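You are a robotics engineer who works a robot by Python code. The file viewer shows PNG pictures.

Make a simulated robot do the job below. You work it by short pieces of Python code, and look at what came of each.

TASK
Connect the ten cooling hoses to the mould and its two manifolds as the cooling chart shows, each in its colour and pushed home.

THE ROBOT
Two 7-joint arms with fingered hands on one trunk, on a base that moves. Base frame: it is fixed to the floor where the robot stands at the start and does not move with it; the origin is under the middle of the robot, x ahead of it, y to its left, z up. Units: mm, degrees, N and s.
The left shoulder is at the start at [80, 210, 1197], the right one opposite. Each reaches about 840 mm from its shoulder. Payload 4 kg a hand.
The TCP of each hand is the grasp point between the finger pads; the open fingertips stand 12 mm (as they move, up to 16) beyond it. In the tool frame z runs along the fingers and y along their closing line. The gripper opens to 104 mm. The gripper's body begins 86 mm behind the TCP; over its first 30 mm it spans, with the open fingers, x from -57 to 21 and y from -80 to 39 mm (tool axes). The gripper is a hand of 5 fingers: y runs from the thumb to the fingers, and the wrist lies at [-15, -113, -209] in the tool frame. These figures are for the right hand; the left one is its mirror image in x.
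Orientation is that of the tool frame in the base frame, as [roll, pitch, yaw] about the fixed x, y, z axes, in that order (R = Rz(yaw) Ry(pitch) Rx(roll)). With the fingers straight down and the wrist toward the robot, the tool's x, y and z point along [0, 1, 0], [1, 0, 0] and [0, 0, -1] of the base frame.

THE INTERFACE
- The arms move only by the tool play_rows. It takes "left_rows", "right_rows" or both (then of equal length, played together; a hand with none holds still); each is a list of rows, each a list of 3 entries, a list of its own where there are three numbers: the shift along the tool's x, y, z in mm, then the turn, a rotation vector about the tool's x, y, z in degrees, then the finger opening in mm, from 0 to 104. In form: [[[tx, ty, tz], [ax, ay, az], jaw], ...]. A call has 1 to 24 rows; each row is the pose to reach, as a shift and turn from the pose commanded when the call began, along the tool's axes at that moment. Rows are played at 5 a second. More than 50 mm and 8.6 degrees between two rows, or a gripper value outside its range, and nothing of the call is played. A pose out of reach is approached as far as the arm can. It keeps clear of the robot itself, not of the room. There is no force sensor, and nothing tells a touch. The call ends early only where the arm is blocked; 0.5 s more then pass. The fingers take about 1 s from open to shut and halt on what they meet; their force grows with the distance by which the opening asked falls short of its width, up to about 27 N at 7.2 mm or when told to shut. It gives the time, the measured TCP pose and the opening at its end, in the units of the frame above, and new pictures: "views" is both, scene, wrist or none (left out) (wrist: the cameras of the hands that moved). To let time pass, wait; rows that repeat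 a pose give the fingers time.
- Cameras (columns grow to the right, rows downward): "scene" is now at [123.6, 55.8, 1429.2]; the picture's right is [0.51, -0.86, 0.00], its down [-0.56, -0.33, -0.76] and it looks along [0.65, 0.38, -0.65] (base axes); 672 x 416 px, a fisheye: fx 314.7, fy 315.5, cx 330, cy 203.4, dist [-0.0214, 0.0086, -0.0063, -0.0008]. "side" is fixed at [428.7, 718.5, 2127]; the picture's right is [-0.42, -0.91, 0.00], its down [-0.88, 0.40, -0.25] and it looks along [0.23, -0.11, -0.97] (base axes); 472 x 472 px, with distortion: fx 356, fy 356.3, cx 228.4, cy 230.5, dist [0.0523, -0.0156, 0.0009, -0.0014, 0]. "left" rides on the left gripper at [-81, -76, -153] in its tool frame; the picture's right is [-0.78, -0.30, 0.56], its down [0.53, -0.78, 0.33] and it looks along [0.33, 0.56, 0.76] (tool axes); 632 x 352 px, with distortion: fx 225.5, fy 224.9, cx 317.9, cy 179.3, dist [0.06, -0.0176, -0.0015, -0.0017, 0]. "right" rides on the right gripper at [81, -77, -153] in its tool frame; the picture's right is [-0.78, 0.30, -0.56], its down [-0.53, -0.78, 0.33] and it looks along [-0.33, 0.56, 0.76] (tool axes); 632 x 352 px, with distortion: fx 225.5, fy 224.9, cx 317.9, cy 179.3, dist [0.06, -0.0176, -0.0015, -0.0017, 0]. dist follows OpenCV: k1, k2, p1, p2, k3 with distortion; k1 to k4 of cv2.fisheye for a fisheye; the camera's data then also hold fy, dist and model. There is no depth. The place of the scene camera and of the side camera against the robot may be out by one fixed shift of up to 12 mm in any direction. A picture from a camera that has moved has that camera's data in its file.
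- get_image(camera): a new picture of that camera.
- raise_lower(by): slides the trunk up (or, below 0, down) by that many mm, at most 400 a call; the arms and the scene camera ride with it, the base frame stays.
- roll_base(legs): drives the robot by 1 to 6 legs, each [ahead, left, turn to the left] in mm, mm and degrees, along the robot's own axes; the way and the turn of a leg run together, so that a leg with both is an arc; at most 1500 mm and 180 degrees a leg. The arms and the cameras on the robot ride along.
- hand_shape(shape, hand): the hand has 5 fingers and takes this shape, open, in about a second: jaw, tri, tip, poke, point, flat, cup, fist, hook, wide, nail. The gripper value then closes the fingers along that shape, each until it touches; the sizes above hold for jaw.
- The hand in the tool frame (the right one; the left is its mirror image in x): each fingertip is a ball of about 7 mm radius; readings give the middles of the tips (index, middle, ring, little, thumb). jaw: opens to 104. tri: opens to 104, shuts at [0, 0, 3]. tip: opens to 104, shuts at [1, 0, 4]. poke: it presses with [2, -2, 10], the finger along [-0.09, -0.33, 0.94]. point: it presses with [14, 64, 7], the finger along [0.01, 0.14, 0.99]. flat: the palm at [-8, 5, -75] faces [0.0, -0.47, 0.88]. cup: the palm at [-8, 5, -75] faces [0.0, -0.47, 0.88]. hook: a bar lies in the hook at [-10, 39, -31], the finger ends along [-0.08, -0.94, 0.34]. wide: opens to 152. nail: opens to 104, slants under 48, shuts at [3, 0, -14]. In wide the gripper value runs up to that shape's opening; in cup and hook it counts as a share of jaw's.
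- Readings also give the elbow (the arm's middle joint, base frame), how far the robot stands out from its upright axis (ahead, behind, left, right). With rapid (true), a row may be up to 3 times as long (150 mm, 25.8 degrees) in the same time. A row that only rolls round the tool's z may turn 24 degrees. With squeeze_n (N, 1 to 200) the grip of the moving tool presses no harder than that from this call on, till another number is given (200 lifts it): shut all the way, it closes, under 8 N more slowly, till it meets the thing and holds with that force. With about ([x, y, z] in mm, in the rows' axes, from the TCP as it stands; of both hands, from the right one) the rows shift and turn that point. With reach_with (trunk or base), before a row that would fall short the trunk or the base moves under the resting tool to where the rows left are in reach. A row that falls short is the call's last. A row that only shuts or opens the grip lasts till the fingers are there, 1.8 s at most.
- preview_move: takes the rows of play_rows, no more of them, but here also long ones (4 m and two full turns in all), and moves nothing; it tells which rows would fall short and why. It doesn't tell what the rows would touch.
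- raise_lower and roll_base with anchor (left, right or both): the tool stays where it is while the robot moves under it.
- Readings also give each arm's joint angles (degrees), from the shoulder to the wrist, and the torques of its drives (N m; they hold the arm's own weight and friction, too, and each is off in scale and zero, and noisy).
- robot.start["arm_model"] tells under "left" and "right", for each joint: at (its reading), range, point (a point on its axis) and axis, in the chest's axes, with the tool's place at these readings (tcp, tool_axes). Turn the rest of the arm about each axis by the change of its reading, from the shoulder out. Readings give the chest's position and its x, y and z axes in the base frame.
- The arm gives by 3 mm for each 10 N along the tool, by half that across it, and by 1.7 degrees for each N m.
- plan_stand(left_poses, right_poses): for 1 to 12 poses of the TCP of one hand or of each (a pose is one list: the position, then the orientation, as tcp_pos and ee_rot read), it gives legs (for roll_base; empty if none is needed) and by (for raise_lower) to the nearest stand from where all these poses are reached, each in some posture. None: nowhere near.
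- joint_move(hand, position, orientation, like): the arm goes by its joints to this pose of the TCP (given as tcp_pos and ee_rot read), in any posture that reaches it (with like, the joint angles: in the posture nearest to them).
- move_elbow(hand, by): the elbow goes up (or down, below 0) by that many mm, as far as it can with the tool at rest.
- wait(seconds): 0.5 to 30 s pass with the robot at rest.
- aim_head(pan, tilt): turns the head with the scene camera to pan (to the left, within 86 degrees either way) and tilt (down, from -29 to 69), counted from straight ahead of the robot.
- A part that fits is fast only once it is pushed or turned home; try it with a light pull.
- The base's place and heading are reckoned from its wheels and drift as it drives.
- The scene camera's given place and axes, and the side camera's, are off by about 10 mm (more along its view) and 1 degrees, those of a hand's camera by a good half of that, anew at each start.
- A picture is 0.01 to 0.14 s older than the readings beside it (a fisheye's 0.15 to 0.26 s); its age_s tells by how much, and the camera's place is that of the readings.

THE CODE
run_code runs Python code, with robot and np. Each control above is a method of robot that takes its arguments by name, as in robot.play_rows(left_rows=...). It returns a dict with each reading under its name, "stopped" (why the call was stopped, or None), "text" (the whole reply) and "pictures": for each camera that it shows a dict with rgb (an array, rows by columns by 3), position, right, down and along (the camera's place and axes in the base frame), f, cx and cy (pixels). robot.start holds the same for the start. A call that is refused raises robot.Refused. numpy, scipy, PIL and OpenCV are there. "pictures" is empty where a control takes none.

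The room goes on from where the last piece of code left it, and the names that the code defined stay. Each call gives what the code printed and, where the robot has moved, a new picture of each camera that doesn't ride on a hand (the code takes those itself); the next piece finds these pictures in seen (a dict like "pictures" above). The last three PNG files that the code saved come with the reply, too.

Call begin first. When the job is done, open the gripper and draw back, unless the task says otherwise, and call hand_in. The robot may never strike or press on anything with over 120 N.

Request:
begin()

```text
The code runs in /workdir/runs/start0.
clock: 0.0
left_tcp_pos: [303.6, 354.6, 1098.2]
left_ee_rot: [-180.0, 0.0, 90.1]
left_gripper_width: 103.6
left_shape: jaw
left_fingertips: [[-6.6, 57.9, 2.9], [10.8, 59.5, 4.0], [27.8, 59.6, 0.1], [42.6, 57.0, -19.4], [0.5, -58.8, 1.7]]
left_joint angles: [-87.1, -66.6, 144.4, 129.0, 86.0, -112.4, 19.1]
left_joint torques: [-0.2, -8.03, 2.35, -1.68, -0.22, 0.8, 0.01]
left_elbow: [55.0, 478.7, 1059.8]
right_tcp_pos: [527.4, 74.3, 1101.1]
right_ee_rot: [-179.8, 0.1, 90.0]
right_gripper_width: 103.9
right_shape: jaw
right_fingertips: [[5.6, 57.7, 3.4], [-10.7, 58.7, 3.2], [-28.1, 59.0, 0.0], [-42.4, 56.8, -18.8], [0.2, -59.5, 2.3]]
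right_joint angles: [-39.9, 65.9, 1.6, 78.4, -25.6, -111.5, 22.4]
right_joint torques: [1.25, 14.42, -1.58, 4.27, -0.42, 0.86, -0.24]
right_elbow: [283.5, -40.4, 1057.4]
trunk travel left (down, up): [-572.0, 268.0]
robot x, y, heading: [0.2, 2.9, 0.2]
stands out: [603.0, 270.0, 544.0, 299.0]
chest position: [2.1, 2.4, 1196.8]
chest axes: [[1.0, 0.0, -0.002], [0.0, 1.0, -0.0018], [0.002, 0.0018, 1.0]]
head pan, tilt: [30.4, 40.5]
at 0 s; pictures: scene, side
```

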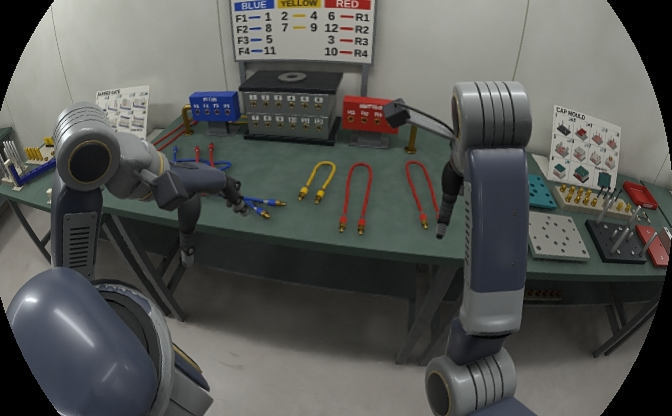

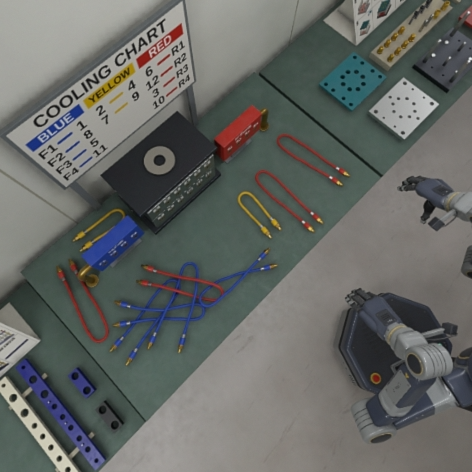

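```python
import cv2, numpy as np
from PIL import Image
s=robot.start
print([k for k in s.keys()])
print(s['arm_model'])
for k,p in s['pictures'].items():
    print(k,{a:b for a,b in p.items() if a!='rgb'})
def save(img,name,sc=2,box=None):
    if box is not None:
        img=img[box[1]:box[3],box[0]:box[2]]
    Image.fromarray(cv2.resize(img,None,fx=sc,fy=sc,interpolation=cv2.INTER_CUBIC)).save(name)
save(s['pictures']['side']['rgb'],'a.png',3,(0,0,400,400))
save(s['pictures']['scene']['rgb'],'b.png',3,(150,0,480,260))
```

```text
['stopped', 'text', 'clock', 'left_tcp_pos', 'left_ee_rot', 'left_gripper_width', 'left_shape', 'left_fingertips', 'left_joint angles', 'left_joint torques', 'left_elbow', 'right_tcp_pos', 'right_ee_rot', 'right_gripper_width', 'right_shape', 'right_fingertips', 'right_joint angles', 'right_joint torques', 'right_elbow', 'trunk travel left (down, up)', 'robot x, y, heading', 'stands out', 'chest position', 'chest axes', 'head pan, tilt', 'pictures', 'arm_model']
{'left': {'at': [-87.08, -66.55, 144.41, 128.98, 86.02, -112.41, 19.12], 'range': [[-107.0, 107.0], [-66.0, 124.0], [-147.0, 147.0], [2.0, 147.0], [-164.0, 164.0], [-115.0, 115.0], [-172.0, 172.0]], 'point': [[77.5, 207.8, 70.6], [77.6, 207.9, 0.6], [73.5, 290.4, -35.1], [52.6, 475.9, -133.3], [91.0, 428.1, -56.8], [186.3, 366.2, 112.7], [228.5, 366.3, 56.9]], 'axis': [[-0.002, -0.0018, 1.0], [-0.9987, -0.0509, -0.0021], [0.0459, -0.9169, 0.3964], [0.825, -0.1889, -0.5326], [-0.4667, 0.3035, -0.8307], [-0.2606, -0.9448, -0.1988], [-0.6034, -0.0013, 0.7975]], 'slides': [False, False, False, False, False, False, False], 'tcp': [300.2, 351.5, -96.3], 'tool_axes': [[-0.0006, 1.0, 0.0012], [1.0, 0.0006, 0.002], [0.002, 0.0012, -1.0]]}, 'right': {'at': [-39.93, 65.87, 1.59, 78.35, -25.59, -111.51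, 22.37], 'range': [[-107.0, 107.0], [-66.0, 124.0], [-147.0, 147.0], [2.0, 147.0], [-164.0, 164.0], [-115.0, 115.0], [-172.0, 172.0]], 'point': [[77.5, -212.2, 69.9], [77.7, -212.1, -0.1], [140.7, -159.3, -36.7], [281.3, -41.0, -140.3], [313.4, -17.6, -50.7], [408.1, 54.4, 115.1], [450.4, 54.4, 59.3]], 'axis': [[0.002, 0.0018, -1.0], [0.6418, -0.7669, -0.0001], [0.7007, 0.5864, -0.4064], [0.6329, -0.7738, -0.0254], [0.4641, 0.3529, 0.8125], [0.3031, -0.9251, 0.2287], [0.6042, 0.001, -0.7968]], 'slides': [False, False, False, False, False, False, False], 'tcp': [522.2, 69.6, -93.8], 'tool_axes': [[0.0002, 1.0, 0.0014], [1.0, -0.0002, 0.003], [0.003, 0.0014, -1.0]]}}
scene {'position': array([ 123.6,   55.8, 1429.2]), 'right': array([ 5.059e-01, -8.626e-01,  5.000e-04]), 'down': array([-0.5622, -0.3302, -0.7582]), 'along': array([ 0.6542,  0.3833, -0.652 ]), 'f': 314.7, 'cx': 330.0, 'cy': 203.4, 'fy': 315.5, 'dist': array([-0.0214,  0.0086, -0.0063, -0.0008]), 'model': 'fisheye', 'age_s': 0.188}
right {'position': array([ 450.3,  155.2, 1253.1]), 'right': array([ 0.297 , -0.7747,  0.5583]), 'down': array([-0.7763, -0.5362, -0.3311]), 'along': array([ 0.5559, -0.335 , -0.7607]), 'f': 225.5, 'cx': 317.9, 'cy': 179.3, 'fy': 224.9, 'dist': array([ 0.06  , -0.0176, -0.0015, -0.0017,  0.    ]), 'model': 'radial', 'age_s': 0.025}
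left {'position': array([ 227.6,  275.7, 1250.5]), 'right': array([-0.2962, -0.7777, -0.5545]), 'down': array([-0.778 ,  0.5332, -0.3322]), 'along': array([ 0.554,  0.333, -0.763]), 'f': 225.5, 'cx': 317.9, 'cy': 179.3, 'fy': 224.9, 'dist': array([ 0.06  , -0.0176, -0.0015, -0.0017,  0.    ]), 'model': 'radial', 'age_s': 0.042}
side {'position': array([ 428.7,  718.5, 2127. ]), 'right': array([-0.4168, -0.909 ,  0.    ]), 'down': array([-0.879 ,  0.403 , -0.2549]), 'along': array([ 0.2317, -0.1062, -0.967 ]), 'f': 356.0, 'cx': 228.4, 'cy': 230.5, 'fy': 356.3, 'dist': array([ 0.0523, -0.0156,  0.0009, -0.0014,  0.    ]), 'model': 'radial', 'age_s': 0.075}
at 0 s; pictures: a.png, b.png
```

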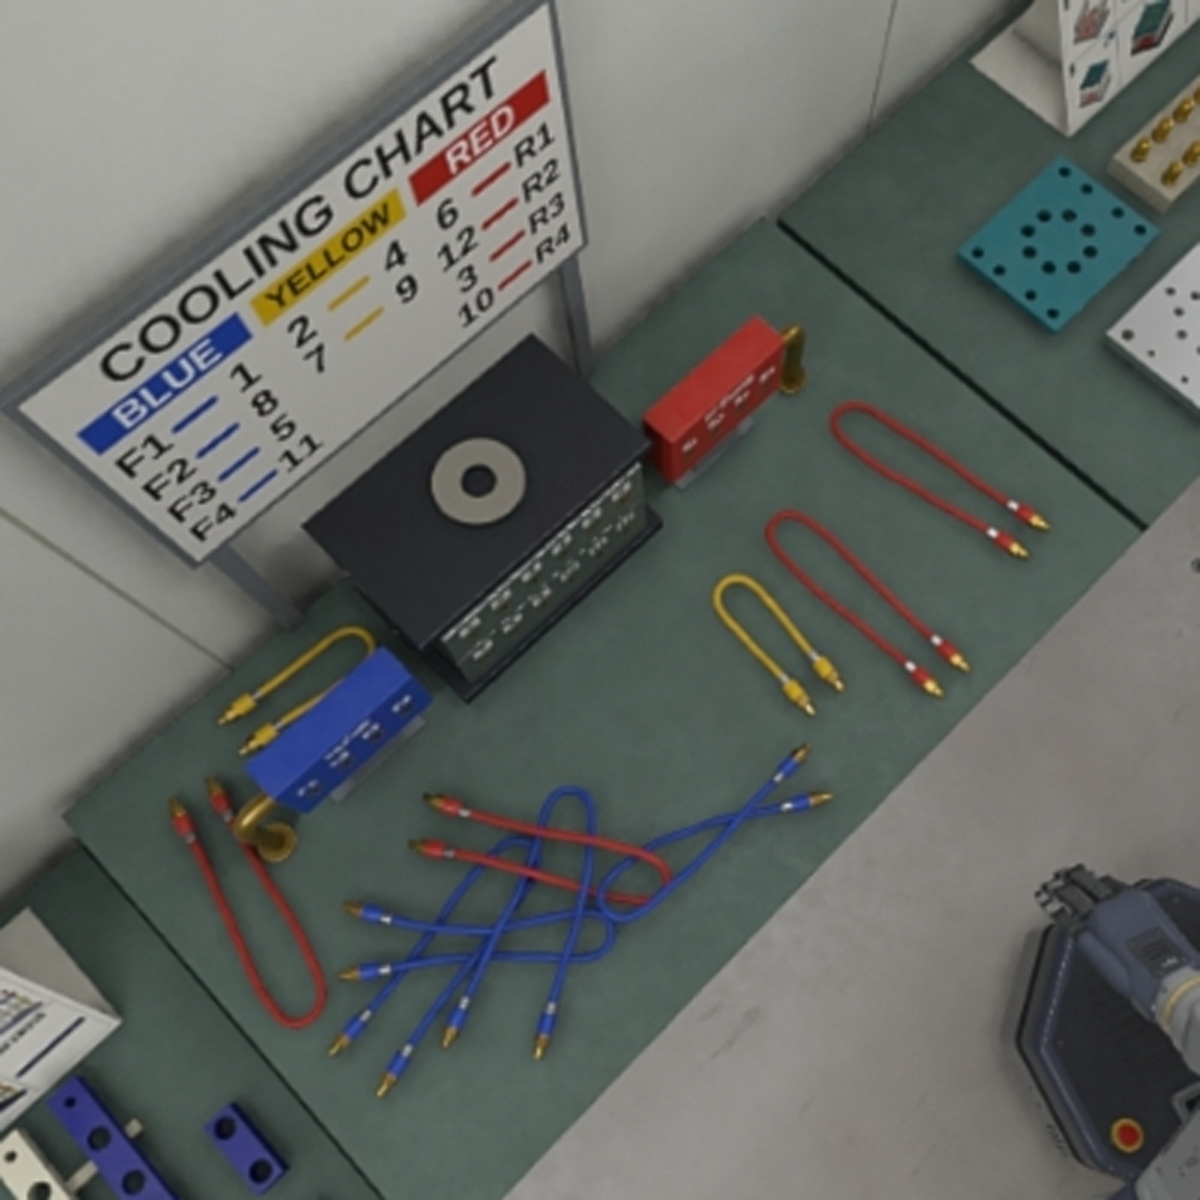

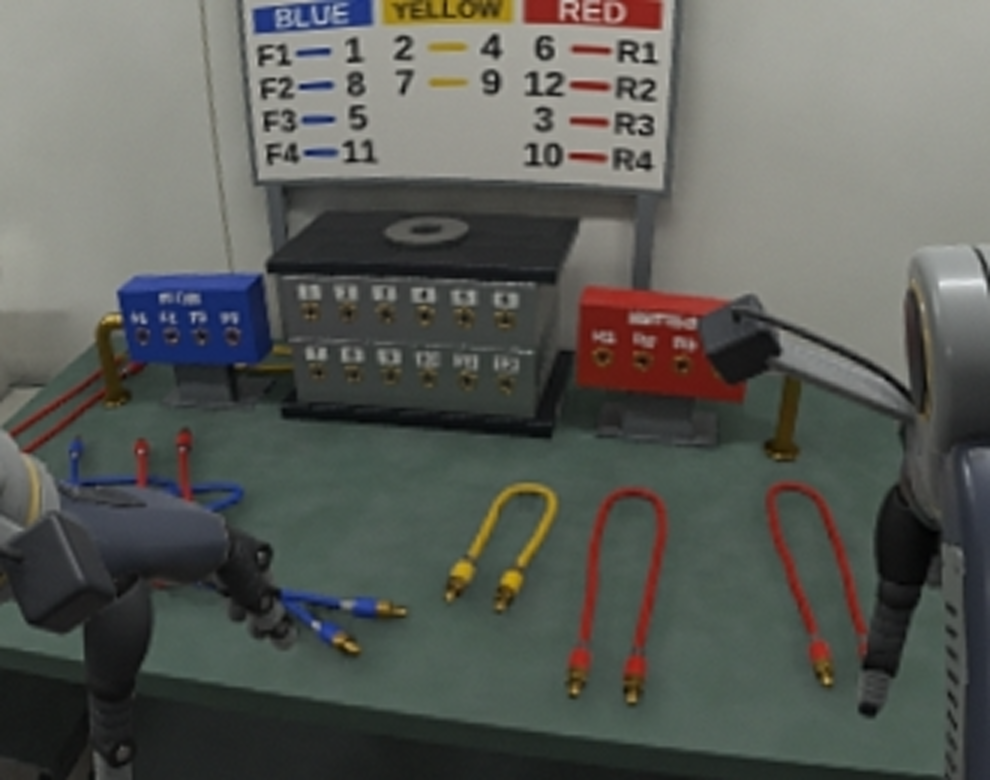

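```python
from scipy.spatial.transform import Rotation as Rot
np.set_printoptions(precision=1,suppress=True,linewidth=160)
def Km(p): return np.array([[p['f'],0,p['cx']],[0,p.get('fy',p['f']),p['cy']],[0,0,1.]])
def Rc(p): return np.array([p['right'],p['down'],p['along']],float).T
def ray(p,uv):
    uv=np.array(uv,float).reshape(-1,1,2)
    if p.get('model')=='fisheye':
        n=cv2.fisheye.undistortPoints(uv,Km(p),np.array(p['dist'],float).reshape(4,1))
    else:
        n=cv2.undistortPointsIter(uv,Km(p),np.array(p['dist'],float),None,None,(cv2.TERM_CRITERIA_COUNT|cv2.TERM_CRITERIA_EPS,50,1e-9))
    n=n.reshape(-1,2)
    d=np.c_[n,np.ones(len(n))]@Rc(p).T
    d/=np.linalg.norm(d,axis=1)[:,None]
    return d[0] if len(d)==1 else d
def proj(p,X):
    X=np.array(X,float).reshape(-1,3)
    c=(X-p['position'])@Rc(p)
    if p.get('model')=='fisheye':
        r=np.hypot(c[:,0],c[:,1]); th=np.arctan2(r,c[:,2]); k=p['dist']
        td=th*(1+k[0]*th**2+k[1]*th**4+k[2]*th**6+k[3]*th**8)
        u=np.c_[p['f']*td*c[:,0]/np.maximum(r,1e-9)+p['cx'],p['fy']*td*c[:,1]/np.maximum(r,1e-9)+p['cy']]
    else:
        u=cv2.projectPoints(c.reshape(-1,1,3),np.zeros(3),np.zeros(3),Km(p),np.array(p['dist'],float))[0].reshape(-1,2)
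    return u[0] if len(u)==1 else u
def onz(p,uv,z):
    d=ray(p,uv); o=np.array(p['position'])
    if d.ndim==1: return o+d*(z-o[2])/d[2]
    return o+d*((z-o[2])/d[:,2])[:,None]
def tri(obs):
    A=np.zeros((3,3));b=np.zeros(3)
    for p,uv in obs:
        d=ray(p,uv);M=np.eye(3)-np.outer(d,d);A+=M;b+=M@p['position']
    X=np.linalg.solve(A,b)
    return X,[round(float(np.linalg.norm(np.cross(X-p['position'],ray(p,uv)))),1) for p,uv in obs]
S0=s['pictures']['side'];C0=s['pictures']['scene']
def sa(x,y): return (x/3-0.33,y/3-0.33)
def sb(x,y): return (150+x/3-0.33,y/3-0.33)
for n,a,b in [('ytip1',(811,712),(451,600)),('ytip2',(841,688),(501,608)),('r1',(940,694),(575,694)),('r2',(967,668),(632,700)),('b1',(830,796),(359,651)),('b2',(807,747),(406,610)),('ring',(478,481),(427,229)),('topFL',(420,648),(268,263)),('topFR',(652,446),(558,269)),('topBR',(532,335),(579,219)),('redTL',(664,443),(581,309)),('blueTR',(415,681),(250,291))]:
    print(n,tri([(S0,sa(*a)),(C0,sb(*b))]))
```

```text
ytip1 (array([643.2, 455.3, 882.7]), [0.9, 0.9])
ytip2 (array([654.8, 409.4, 884.4]), [1.2, 1.2])
r1 (array([599.2, 303.5, 879.7]), [1.0, 1.0])
r2 (array([614.1, 259.3, 882.2]), [1.1, 1.1])
b1 (array([542.7, 481.2, 888.3]), [0.9, 0.9])
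b2 (array([606.7, 479.2, 887.3]), [1.4, 1.4])
ring (array([ 974.9,  708.1, 1096.3]), [0.0, 0.0])
topFL (array([ 833.5,  830.5, 1084.8]), [0.2, 0.2])
topFR (array([ 944.5,  520.6, 1085.6]), [3.9, 3.9])
topBR (array([1118.4,  587.4, 1086.8]), [1.9, 1.9])
redTL (array([ 963.6,  500. , 1038.3]), [1.4, 1.4])
blueTR (array([ 815.9,  850.6, 1053. ]), [1.4, 1.4])
at 0 s; pictures: none, as the robot has not moved
```

```python
ang=np.radians(20.0)
U=np.array([np.cos(ang),np.sin(ang),0]);V=np.array([-np.sin(ang),np.cos(ang),0]);Z=np.array([0,0,1.])
def B(u,v,z): return u*U+v*V+z*Z
def toB(X): X=np.array(X,float); return np.stack([X@U,X@V,X[...,2]],-1)
def topview(p,z,ur,vr,res=1.0,grid=100):
    us=np.arange(ur[1],ur[0],-res);vs=np.arange(vr[1],vr[0],-res)
    vv,uu=np.meshgrid(vs,us)
    X=uu[...,None]*U+vv[...,None]*V+z*Z
    uv=proj(p,X.reshape(-1,3)).reshape(len(us),len(vs),2).astype(np.float32)
    im=cv2.remap(p['rgb'],uv[...,0],uv[...,1],cv2.INTER_CUBIC)
    front=((X-p['position'])@p['along'])>0
    im[~front]=0
    im=np.ascontiguousarray(im)
    if grid:
        for u in range(int(np.ceil(ur[0]/grid))*grid,int(ur[1])+1,grid):
            y=int((ur[1]-u)/res); cv2.line(im,(0,y),(12,y),(255,255,0),1); cv2.putText(im,str(u),(14,y+4),0,0.4,(255,255,0),1)
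            for v in range(int(np.ceil(vr[0]/grid))*grid,int(vr[1])+1,grid):
                x=int((vr[1]-v)/res); cv2.drawMarker(im,(x,y),(255,255,255),cv2.MARKER_CROSS,5,1)
        for v in range(int(np.ceil(vr[0]/grid))*grid,int(vr[1])+1,grid):
            x=int((vr[1]-v)/res); cv2.putText(im,str(v),(x-12,12),0,0.4,(255,255,0),1)
    return im
Image.fromarray(topview(S0,880,(450,1400),(-400,1100),1.0)).save('a.png')
save(s['pictures']['right']['rgb'],'b.png',2)
save(s['pictures']['left']['rgb'],'c.png',2)
```

```text
at 0 s; pictures: a.png, b.png, c.png
```

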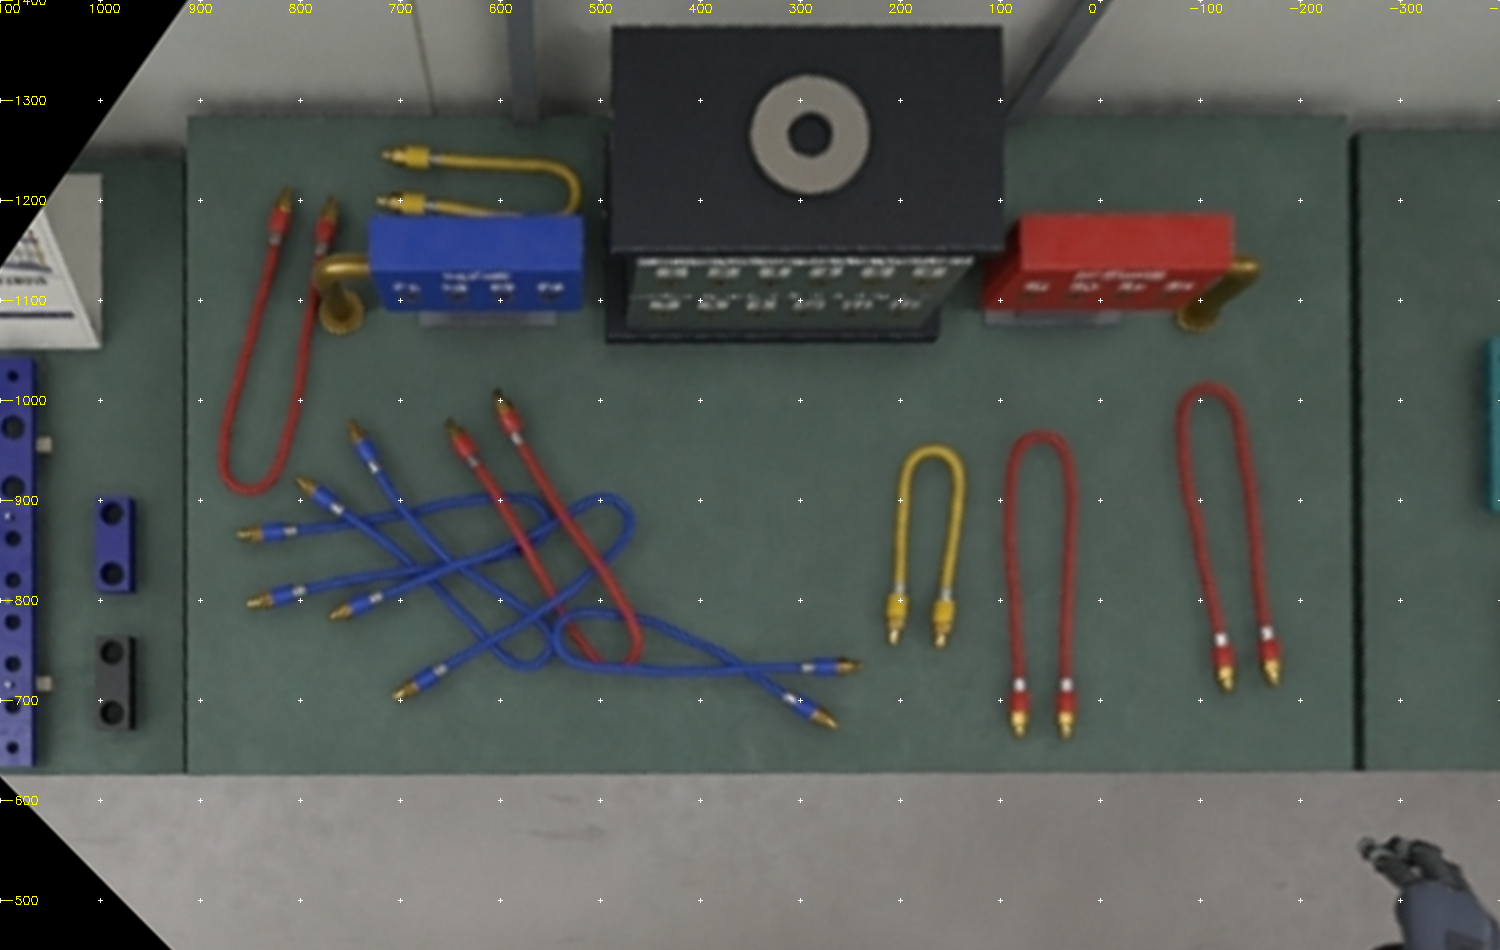

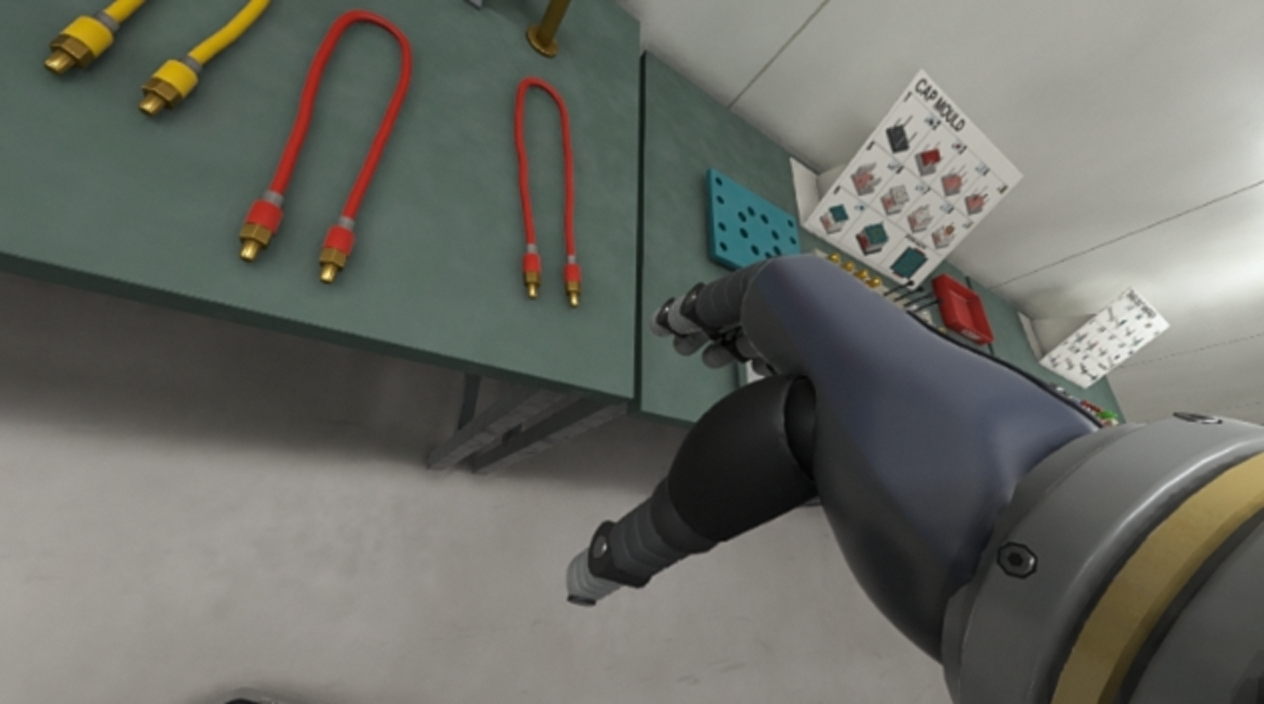

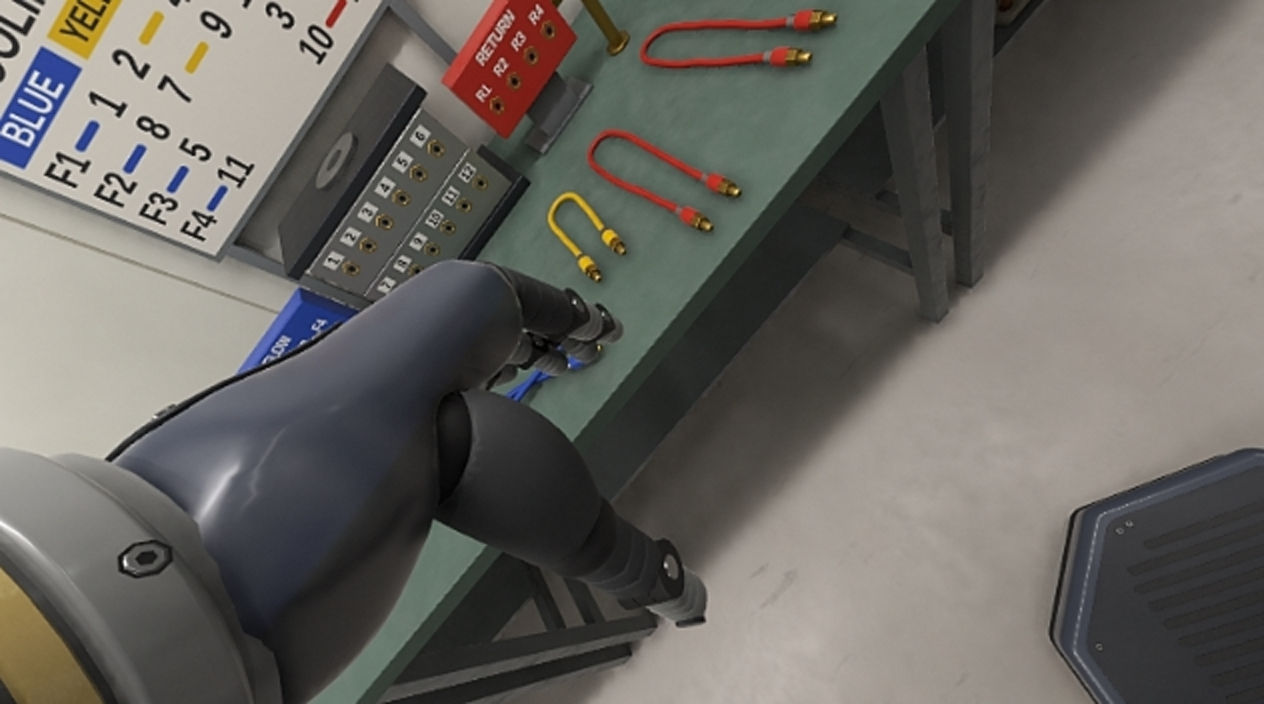

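```python
import time
for sh in ['tri','nail','tip']:
    r=robot.hand_shape(shape=sh,hand='right')
    print(sh,r['right_gripper_width'],r['right_fingertips'])
    for j in [45,30,20]:
        r=robot.play_rows(right_rows=[[[0,0,0],[0,0,0],j]],views='none')
        print('  ',j,r['right_gripper_width'],r['right_fingertips'])
    p=robot.get_image(camera='right')['pictures']['right']
    save(p['rgb'],sh+'.png',2)
print(r['text'])
```

```text
tri 102.1 [[8.6, 57.5, 4.1], [-9.4, 58.6, 3.5], [-24.7, -7.7, -49.5], [-36.2, -10.1, -54.2], [0.2, -59.5, 2.3]]
   45 45.4 [[8.6, 28.8, 3.6], [-9.1, 30.3, 2.6], [-25.8, -7.8, -56.3], [-35.5, -7.8, -62.1], [0.1, -29.8, 3.6]]
   30 29.4 [[8.2, 20.4, 4.6], [-8.8, 22.7, 3.1], [-25.8, -7.8, -56.3], [-35.5, -7.8, -62.1], [-0.2, -21.7, 3.3]]
   20 17.3 [[8.2, 16.2, 3.5], [-9.4, 16.2, 4.2], [-25.8, -7.8, -56.3], [-36.9, -8.1, -61.7], [0.4, -15.3, 2.6]]
nail 96.9 [[0.9, 60.0, 2.1], [-8.8, -4.5, -45.0], [-25.0, -7.2, -54.2], [-36.9, -8.1, -61.7], [0.6, -57.6, 1.4]]
   45 44.5 [[1.5, 29.2, -14.4], [-9.2, -4.8, -47.6], [-25.0, -7.2, -54.2], [-35.8, -8.5, -62.1], [1.7, -30.6, -15.4]]
   30 30.6 [[2.4, 22.2, -14.6], [-9.2, -4.8, -47.6], [-25.0, -7.2, -54.2], [-35.8, -8.5, -62.1], [2.4, -22.8, -14.4]]
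   20 19.7 [[3.4, 15.5, -13.2], [-9.2, -4.8, -47.6], [-25.0, -7.2, -54.2], [-35.8, -8.5, -62.1], [2.1, -18.7, -15.6]]
tip 92.6 [[0.2, 57.7, 1.7], [-9.2, -4.8, -47.6], [-25.0, -7.2, -54.2], [-35.8, -8.5, -62.1], [0.9, -56.5, 2.0]]
   45 43.9 [[0.2, 28.8, 4.4], [-9.2, -4.8, -47.6], [-25.0, -7.2, -54.2], [-36.7, -8.1, -62.2], [0.9, -29.9, 2.4]]
   30 28.4 [[-0.1, 21.4, 4.2], [-9.2, -4.8, -47.6], [-25.0, -7.2, -54.2], [-36.3, -8.7, -62.0], [0.4, -22.8, 3.2]]
   20 20.0 [[0.5, 16.7, 3.5], [-9.2, -4.8, -47.6], [-25.2, -7.3, -55.8], [-37.1, -8.5, -61.9], [-0.1, -16.4, 3.6]]
clock: 16.0
left_tcp_pos: [303.3, 356.4, 1097.2]
left_ee_rot: [-179.9, 0.1, 90.1]
left_gripper_width: 103.6
left_shape: jaw
left_fingertips: [[-6.6, 57.9, 2.9], [10.8, 59.5, 4.0], [27.8, 59.6, 0.1], [42.6, 57.0, -19.4], [0.5, -58.8, 1.7]]
left_joint angles: [-87.0, -66.6, 144.5, 128.9, 86.2, -112.5, 19.1]
left_joint torques: [-0.7, -7.75, 2.67, -1.41, -0.27, 0.78, 0.01]
left_elbow: [52.7, 474.9, 1062.4]
right_tcp_pos: [525.3, 73.4, 1100.7]
right_ee_rot: [-179.8, 0.2, 90.0]
right_gripper_width: 20.0
right_shape: tip
right_fingertips: [[0.5, 16.7, 3.5], [-9.2, -4.8, -47.6], [-25.2, -7.3, -55.8], [-37.1, -8.5, -61.9], [-0.1, -16.4, 3.6]]
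right_joint angles: [-39.9, 65.8, 1.6, 78.7, -25.6, -111.8, 22.2]
right_joint torques: [1.19, 14.26, -1.44, 4.26, -0.39, 0.82, -0.24]
right_elbow: [283.5, -40.4, 1057.4]
right joints allow a turn about the tool's z of: [70.0, -130.0]
trunk travel left (down, up): [-572.0, 268.0]
robot x, y, heading: [0.2, 2.9, 0.2]
stands out: [569.0, 270.0, 544.0, 299.0]
chest position: [2.0, 2.4, 1196.8]
chest axes: [[1.0, 0.0, -0.0019], [0.0, 1.0, -0.0018], [0.0019, 0.0018, 1.0]]
head pan, tilt: [30.4, 40.5]
at 16 s; pictures: scene, side, tri.png, nail.png, tip.png
```

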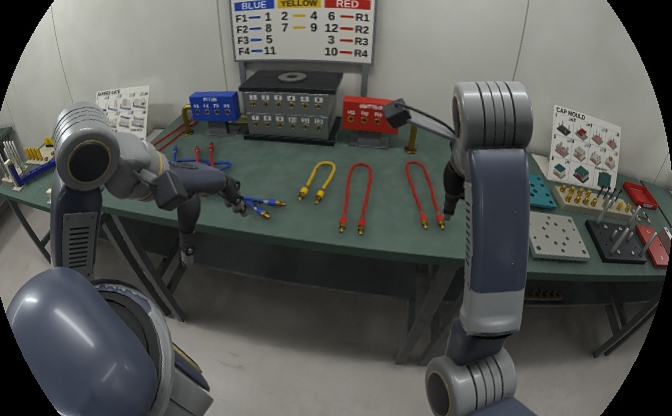

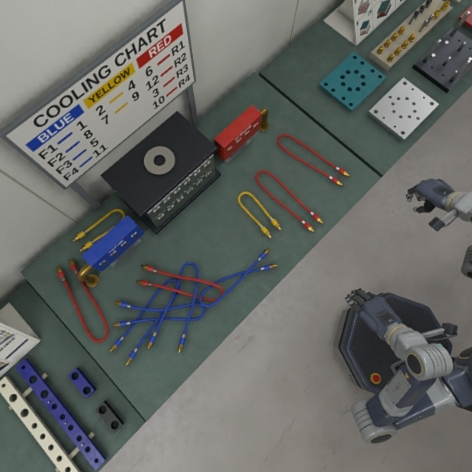

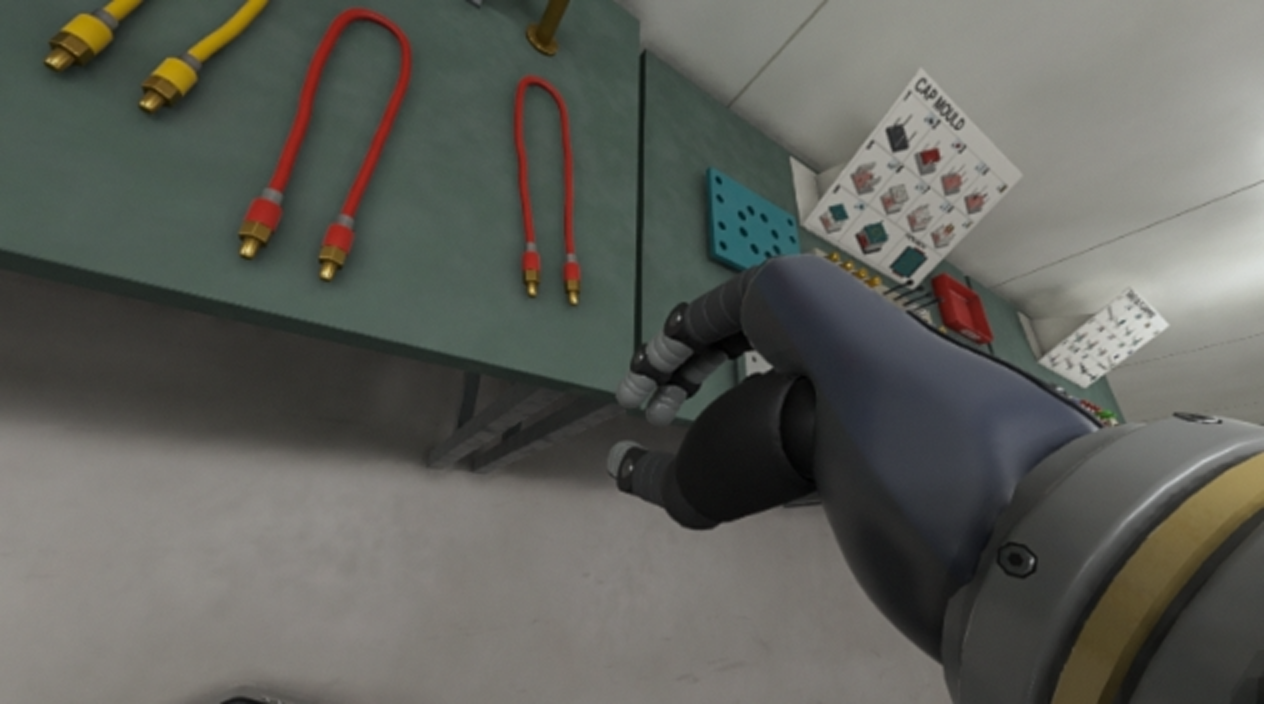

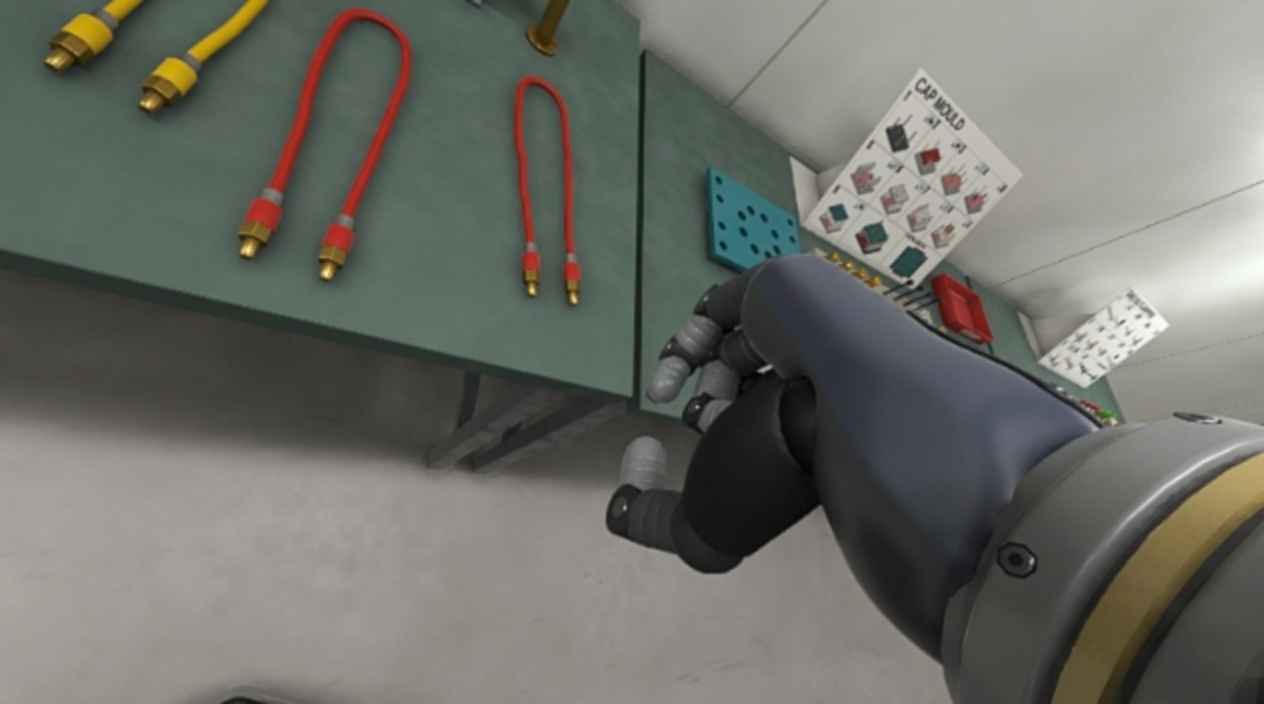

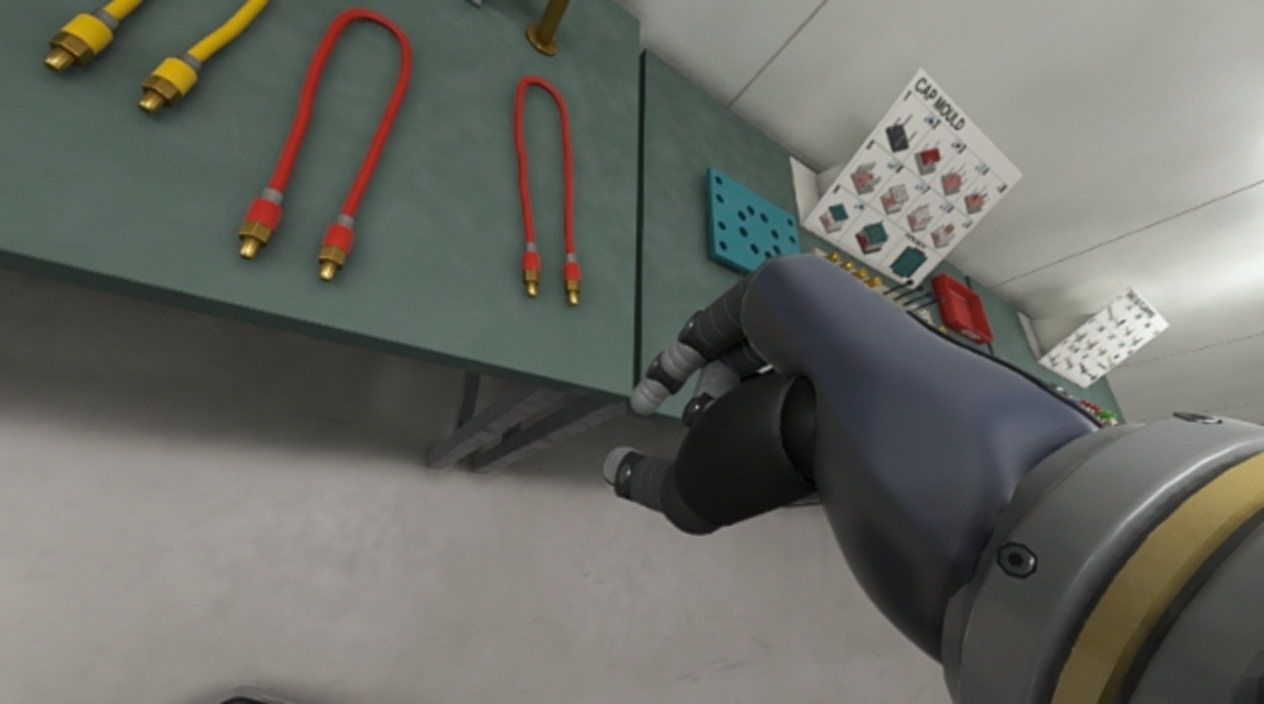

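```python
from scipy.optimize import least_squares
AM=s['arm_model']
ST=dict(r)
def upd(r):
    global ST
    for k,v in r.items():
        if k not in('pictures','text'): ST[k]=v
    return r
def eul(e): return Rot.from_euler('xyz',e,degrees=True).as_matrix()
def toeul(R): return Rot.from_matrix(R).as_euler('xyz',degrees=True)
def rv(v): return Rot.from_rotvec(np.radians(np.array(v,float))).as_matrix()
def torv(R): return np.degrees(Rot.from_matrix(R).as_rotvec())
def unit(v): v=np.array(v,float); return v/np.linalg.norm(v)
def pose(h): return np.array(ST[h+'_tcp_pos'],float),eul(ST[h+'_ee_rot'])
def chest(): return np.array(ST['chest position'],float),np.array(ST['chest axes'],float).T
def rod(a,t):
    K=np.array([[0,-a[2],a[1]],[a[2],0,-a[0]],[-a[1],a[0],0]]);return np.eye(3)+np.sin(t)*K+(1-np.cos(t))*K@K
_AM={h:(np.array(AM[h]['at']),np.array(AM[h]['point'],float),np.array([unit(a) for a in AM[h]['axis']]),np.array(AM[h]['tcp'],float),Rot.from_matrix(np.array(AM[h]['tool_axes']).T).as_matrix(),np.array(AM[h]['range'],float)) for h in AM}
def fk(h,q,ch=None,full=False):
    at,P,A,t,T,_=_AM[h]; c,C=ch if ch is not None else chest()
    R=C.copy();p=c.copy();pts=[];axs=[]
    for i in range(7):
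        pts.append(R@P[i]+p);axs.append(R@A[i])
        Ri=rod(A[i],np.radians(q[i]-at[i])); p=p+R@(P[i]-Ri@P[i]); R=R@Ri
    if full: return R@t+p,R@T,np.array(pts),np.array(axs)
    return R@t+p,R@T
def ik(h,p,R,q0,ch=None,marg=4,it=60):
    rg=_AM[h][5];q=np.clip(np.array(q0,float),rg[:,0]+marg,rg[:,1]-marg)
    for k in range(it):
        pp,RR,pts,axs=fk(h,q,ch,True)
        e=np.r_[p-pp,Rot.from_matrix(R@RR.T).as_rotvec()*200]
        if np.linalg.norm(e)<0.3: break
        J=np.r_[np.cross(axs,pp-pts).T,axs.T*200]
        w=np.ones(7)
        for _ in range(3):
            Jw=J*w
            dq=np.degrees(w*(Jw.T@np.linalg.solve(Jw@Jw.T+100*np.eye(6),e)))
            bad=((q<=rg[:,0]+marg+1e-6)&(dq<0))|((q>=rg[:,1]-marg-1e-6)&(dq>0))
            if not bad.any():break
            w[bad]=0
        m=np.abs(dq).max()
        if m>20:dq*=20/m
        q=np.clip(q+dq,rg[:,0]+marg,rg[:,1]-marg)
    return q,float(np.linalg.norm(e))
for h in['left','right']:
    print(fk(h,ST[h+'_joint angles'])[0],pose(h)[0])
r=upd(robot.aim_head(pan=35,tilt=58))
save(r['pictures']['scene']['rgb'],'a.png',2)
im=(255*(r['pictures']['scene']['rgb']/255.)**0.5).astype(np.uint8);save(im,'a.png',2)
im=(255*(s['pictures']['left']['rgb']/255.)**0.5).astype(np.uint8);save(im,'b.png',2)
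```

```text
[ 301.4  354.  1099.6] [ 303.3  356.4 1097.2]
[ 522.9   70.7 1102.2] [ 525.3   73.4 1100.7]
at 17 s; pictures: scene, side, a.png, b.png
```

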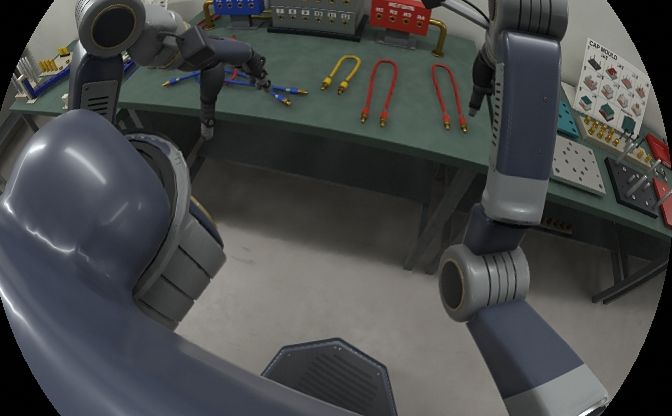

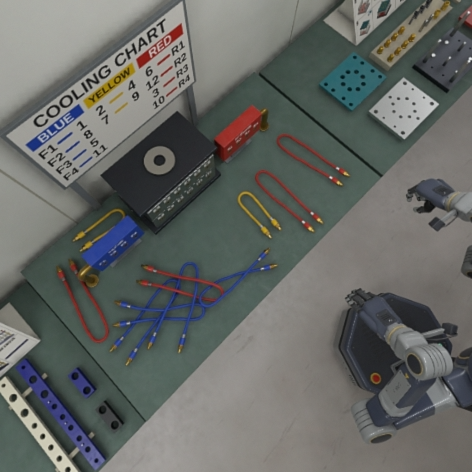

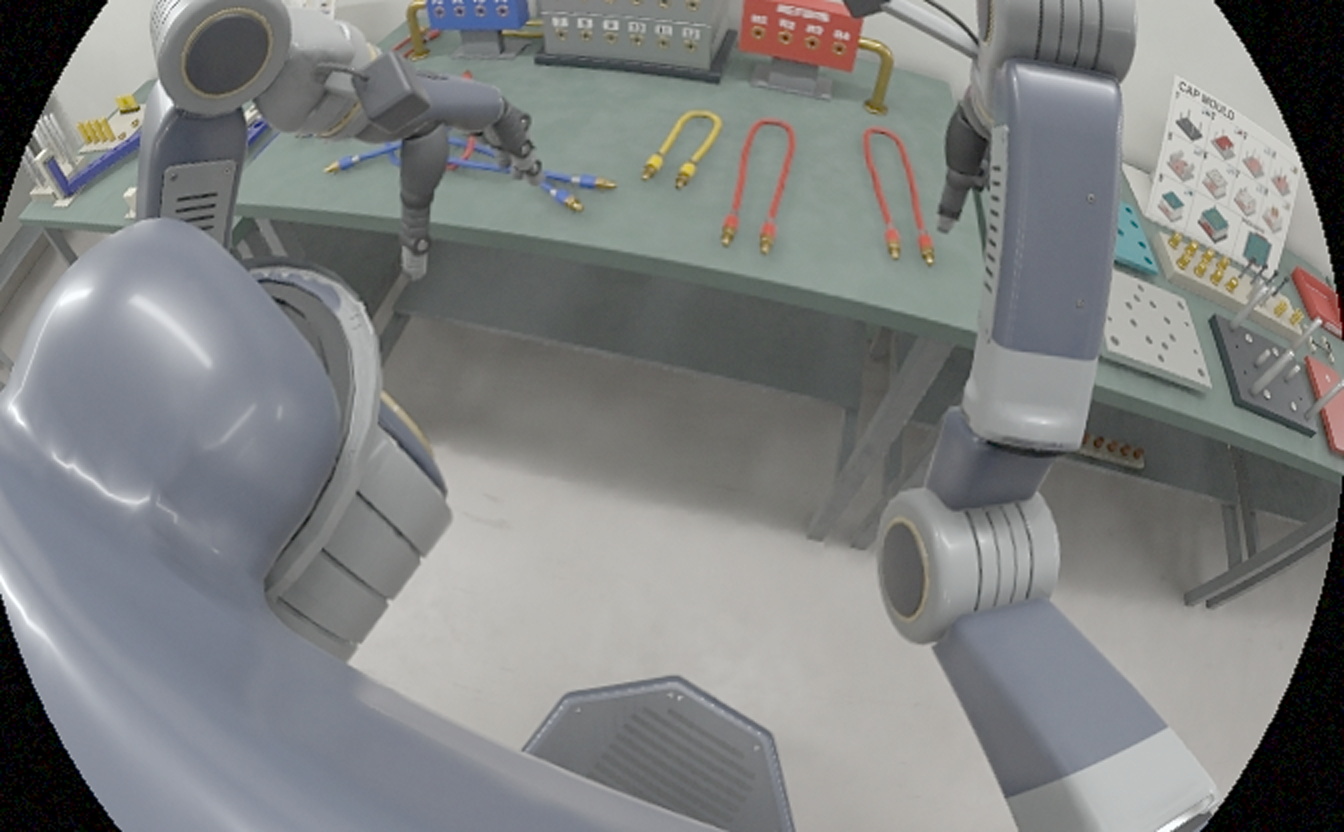

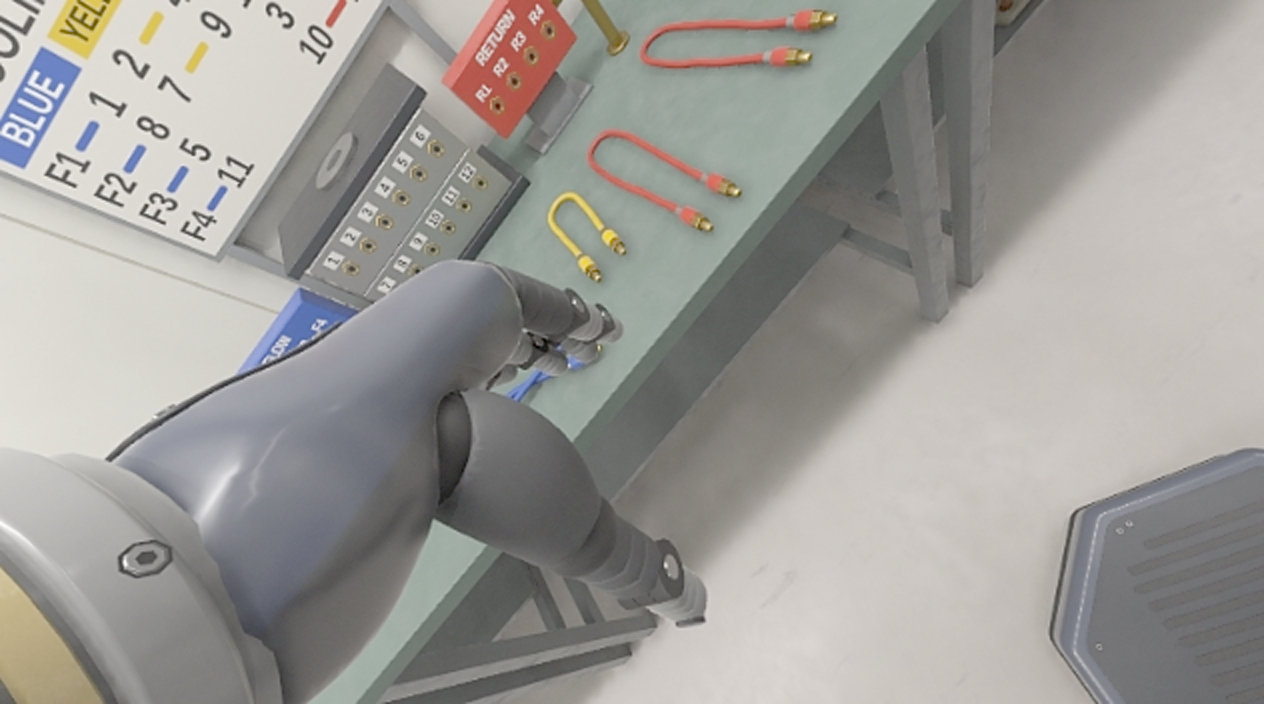

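```python
P1=r['pictures']['scene'];L0=s['pictures']['left']
print('foot',toB(onz(P1,(410,270),0)),toB(onz(L0,(467,160),0)))
X,e=tri([(P1,(425,204)),(L0,(423,114))]);print('shelf corner',toB(X),e)
for z in [100,150,200,250]: print(z,onz(P1,(339,338),z),onz(L0,(525,320),z),onz(L0,(535,256),z))
print(tri([(P1,(339,338)),(L0,(525,320))]),tri([(P1,(284,346)),(L0,(525,320))]),tri([(P1,(339,338)),(L0,(535,256))]))
# sockets, rough
def sl(x,y): return (x/2-.25,y/2-.25)
socks={'1':((311,312),(351,268)),'6':((505,319),(437,148)),'12':((506,383),(481,183)),'R1':((603,357),(497,105)),'R3':((682,364),(531,55))}
for k,(a,b) in socks.items():
    X,e=tri([(C0,sb(*a)),(L0,sl(*b))]);print(k,toB(X),e)
def onu(p,uv,u):
    d=ray(p,uv); o=np.array(p['position']); return o+d*(u-o@U)/(d@U)
for k,a in {'1':(311,312),'6':(505,319),'7':(318,373),'12':(506,383),'R1':(603,357),'R3':(682,364),'F1':(143,336),'F4':(232,336)}.items():
    print(k,toB(onu(C0,sb(*a),1070)))
```

```text
foot [ 692.3 -229.3    0. ] [ 681.9 -217.2    0. ]
shelf corner [ 824.  -185.4  373.5] [1.6, 1.6]
100 [260.5 117.2 100. ] [ 87.6 249.3 100. ] [245.7  98.4 100. ]
150 [254.4 114.6 150. ] [ 93.7 250.5 150. ] [244.9 106.2 150. ]
200 [248.3 112.  200. ] [ 99.8 251.6 200. ] [244.2 113.9 200. ]
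250 [242.1 109.5 250. ] [105.9 252.8 250. ] [243.4 121.6 250. ]
(array([174. , 176.2, 597.3]), [88.4, 88.4]) (array([102.7, 253.3, 235.4]), [1.7, 1.7]) (array([246.1, 113. , 201.2]), [2.2, 2.2])
1 [1082.7  448.1 1005.8] [13.4, 13.4]
6 [1076.   217.1 1008.1] [13.4, 13.4]
12 [1063.4  216.1  934.8] [12.5, 12.5]
R1 [1074.4  109.4  973.7] [10.8, 10.8]
R3 [1075.2   22.7  973.9] [10.9, 10.9]
1 [1070.   449.9 1022.3]
6 [1070.   221.1 1023.5]
7 [1070.   450.8  942.6]
12 [1070.   221.5  944.3]
R1 [1070.   112.7  986.7]
R3 [1070.    26.4  987.6]
F1 [1070.   691.3  988.9]
F4 [1070.   559.8  989.2]
at 17 s; pictures: none, as the robot has not moved
```

```python
def graspR(h,a,theta,roll=0):
    # plug axis a (world, toward nipple); theta: angle between tool z and plug axis; roll about a (0: y level)
    a=unit(a); dn=unit(-Z+a*(a@Z)); t=np.radians(theta)
    z=np.cos(t)*a+np.sin(t)*dn; xi=np.sin(t)*a-np.cos(t)*dn
    x=xi if h=='right' else -xi
    R=np.c_[x,np.cross(z,x),z]
    return rv(a*roll*(1 if h=='right' else -1))@R
def chat(u,v,z,hd=20): return B(u,v,z),rv([0,0,hd])
rng=np.random.default_rng(0)
def iks(h,p,R,ch=None,n=12):
    rg=_AM[h][5];out=[]
    for k in range(n):
        q0=rg[:,0]+(rg[:,1]-rg[:,0])*(0.15+0.7*rng.random(7))
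        q,e=ik(h,p,R,q0,ch)
        if e<1: out.append(q)
    return out
def margin(h,q):
    rg=_AM[h][5];return np.minimum(q-rg[:,0],rg[:,1]-q).min()
t=time.time()
print(toB(graspR('right',U,65,30).T))
for zc in [1200,1300,1400]:
  for roll in [-30,0,30]:
    row=[]
    for v in [-20,110,220,450,560]:
        o=iks('right',B(1045,v,945),graspR('right',U,65,roll),chat(420,330,zc),8)
        row.append(int(max([margin('right',q) for q in o])) if o else None)
    print(zc,roll,row)
for zc in [1200,1300,1400]:
    row=[]
    for hd in range(-180,180,30):
        a=rv([0,0,hd])@U
        o=iks('right',B(750,100,886),graspR('right',a,65,0),chat(420,330,zc),8)
        row.append((hd,int(max([margin('right',q) for q in o])) if o else None))
    print(zc,row)
print(time.time()-t)
```

```text
[[ 0.9 -0.2  0.4]
 [-0.  -0.9 -0.5]
 [ 0.4  0.5 -0.8]]
1200 -30 [39, 50, 35, None, None]
1200 0 [46, 33, 42, None, None]
1200 30 [34, 28, 40, 26, None]
1300 -30 [52, 41, 13, None, None]
1300 0 [48, 52, 44, None, None]
1300 30 [45, 52, 52, 23, None]
1400 -30 [27, 5, None, None, None]
1400 0 [49, 37, 30, None, None]
1400 30 [49, 55, 43, None, None]
1200 [(-180, 16), (-150, 25), (-120, 18), (-90, 28), (-60, 18), (-30, 20), (0, 17), (30, 7), (60, 8), (90, 11), (120, 17), (150, 13)]
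1300 [(-180, 20), (-150, 10), (-120, 24), (-90, 17), (-60, 21), (-30, 17), (0, 18), (30, 25), (60, 25), (90, 23), (120, 35), (150, 7)]
1400 [(-180, 27), (-150, 28), (-120, 23), (-90, 20), (-60, 14), (-30, 16), (0, 42), (30, 32), (60, 34), (90, 47), (120, 5), (150, 16)]
19.438424825668335
at 17 s; pictures: none, as the robot has not moved
```

```python
r=upd(robot.raise_lower(by=100));print(r['stopped'],r['chest position'])
r=upd(robot.roll_base(legs=[[0,0,19.8],[0,327,0],[380,0,0]]));print(r['stopped'],r['robot x, y, heading'],toB(r['chest position']))
r=upd(robot.aim_head(pan=0,tilt=40))
save(r['pictures']['scene']['rgb'],'a.png',2)
print(r['text'])
```

```text
None [3.1, 3.6, 1294.7]
None [260.2, 443.3, 19.7] [ 399.8  327.7 1293.1]
clock: 26.7
left_tcp_pos: [426.1, 880.0, 1197.5]
left_ee_rot: [-179.8, 0.2, 109.9]
left_gripper_width: 103.6
left_shape: jaw
left_fingertips: [[-6.6, 57.9, 2.9], [10.8, 59.5, 4.0], [27.8, 59.6, 0.1], [42.6, 57.0, -19.4], [0.5, -58.8, 1.7]]
left_joint angles: [-87.2, -67.2, 144.7, 128.6, 86.6, -112.5, 19.5]
left_joint torques: [-0.15, -7.63, 2.72, -1.86, -0.25, 0.78, 0.02]
left_elbow: [150.7, 909.7, 1161.2]
right_tcp_pos: [730.6, 689.0, 1201.0]
right_ee_rot: [-179.8, 0.3, 109.8]
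right_gripper_width: 21.0
right_shape: tip
right_fingertips: [[0.5, 16.7, 3.5], [-9.2, -4.8, -47.6], [-24.8, -7.1, -54.5], [-37.2, -7.7, -60.9], [-0.2, -18.8, 2.4]]
right_joint angles: [-39.9, 66.2, 1.5, 78.5, -25.6, -112.0, 22.1]
right_joint torques: [1.14, 14.36, -1.57, 4.36, -0.38, 0.79, -0.25]
right_elbow: [541.5, 502.4, 1154.2]
trunk travel left (down, up): [-669.0, 171.0]
robot x, y, heading: [260.3, 443.3, 19.8]
stands out: [570.0, 270.0, 546.0, 299.0]
chest position: [262.3, 443.9, 1294.8]
chest axes: [[0.9405, 0.3397, -0.002], [-0.3397, 0.9405, -0.0018], [0.0013, 0.0023, 1.0]]
head pan, tilt: [-0.1, 40.0]
at 27 s; pictures: scene, side, a.png
```

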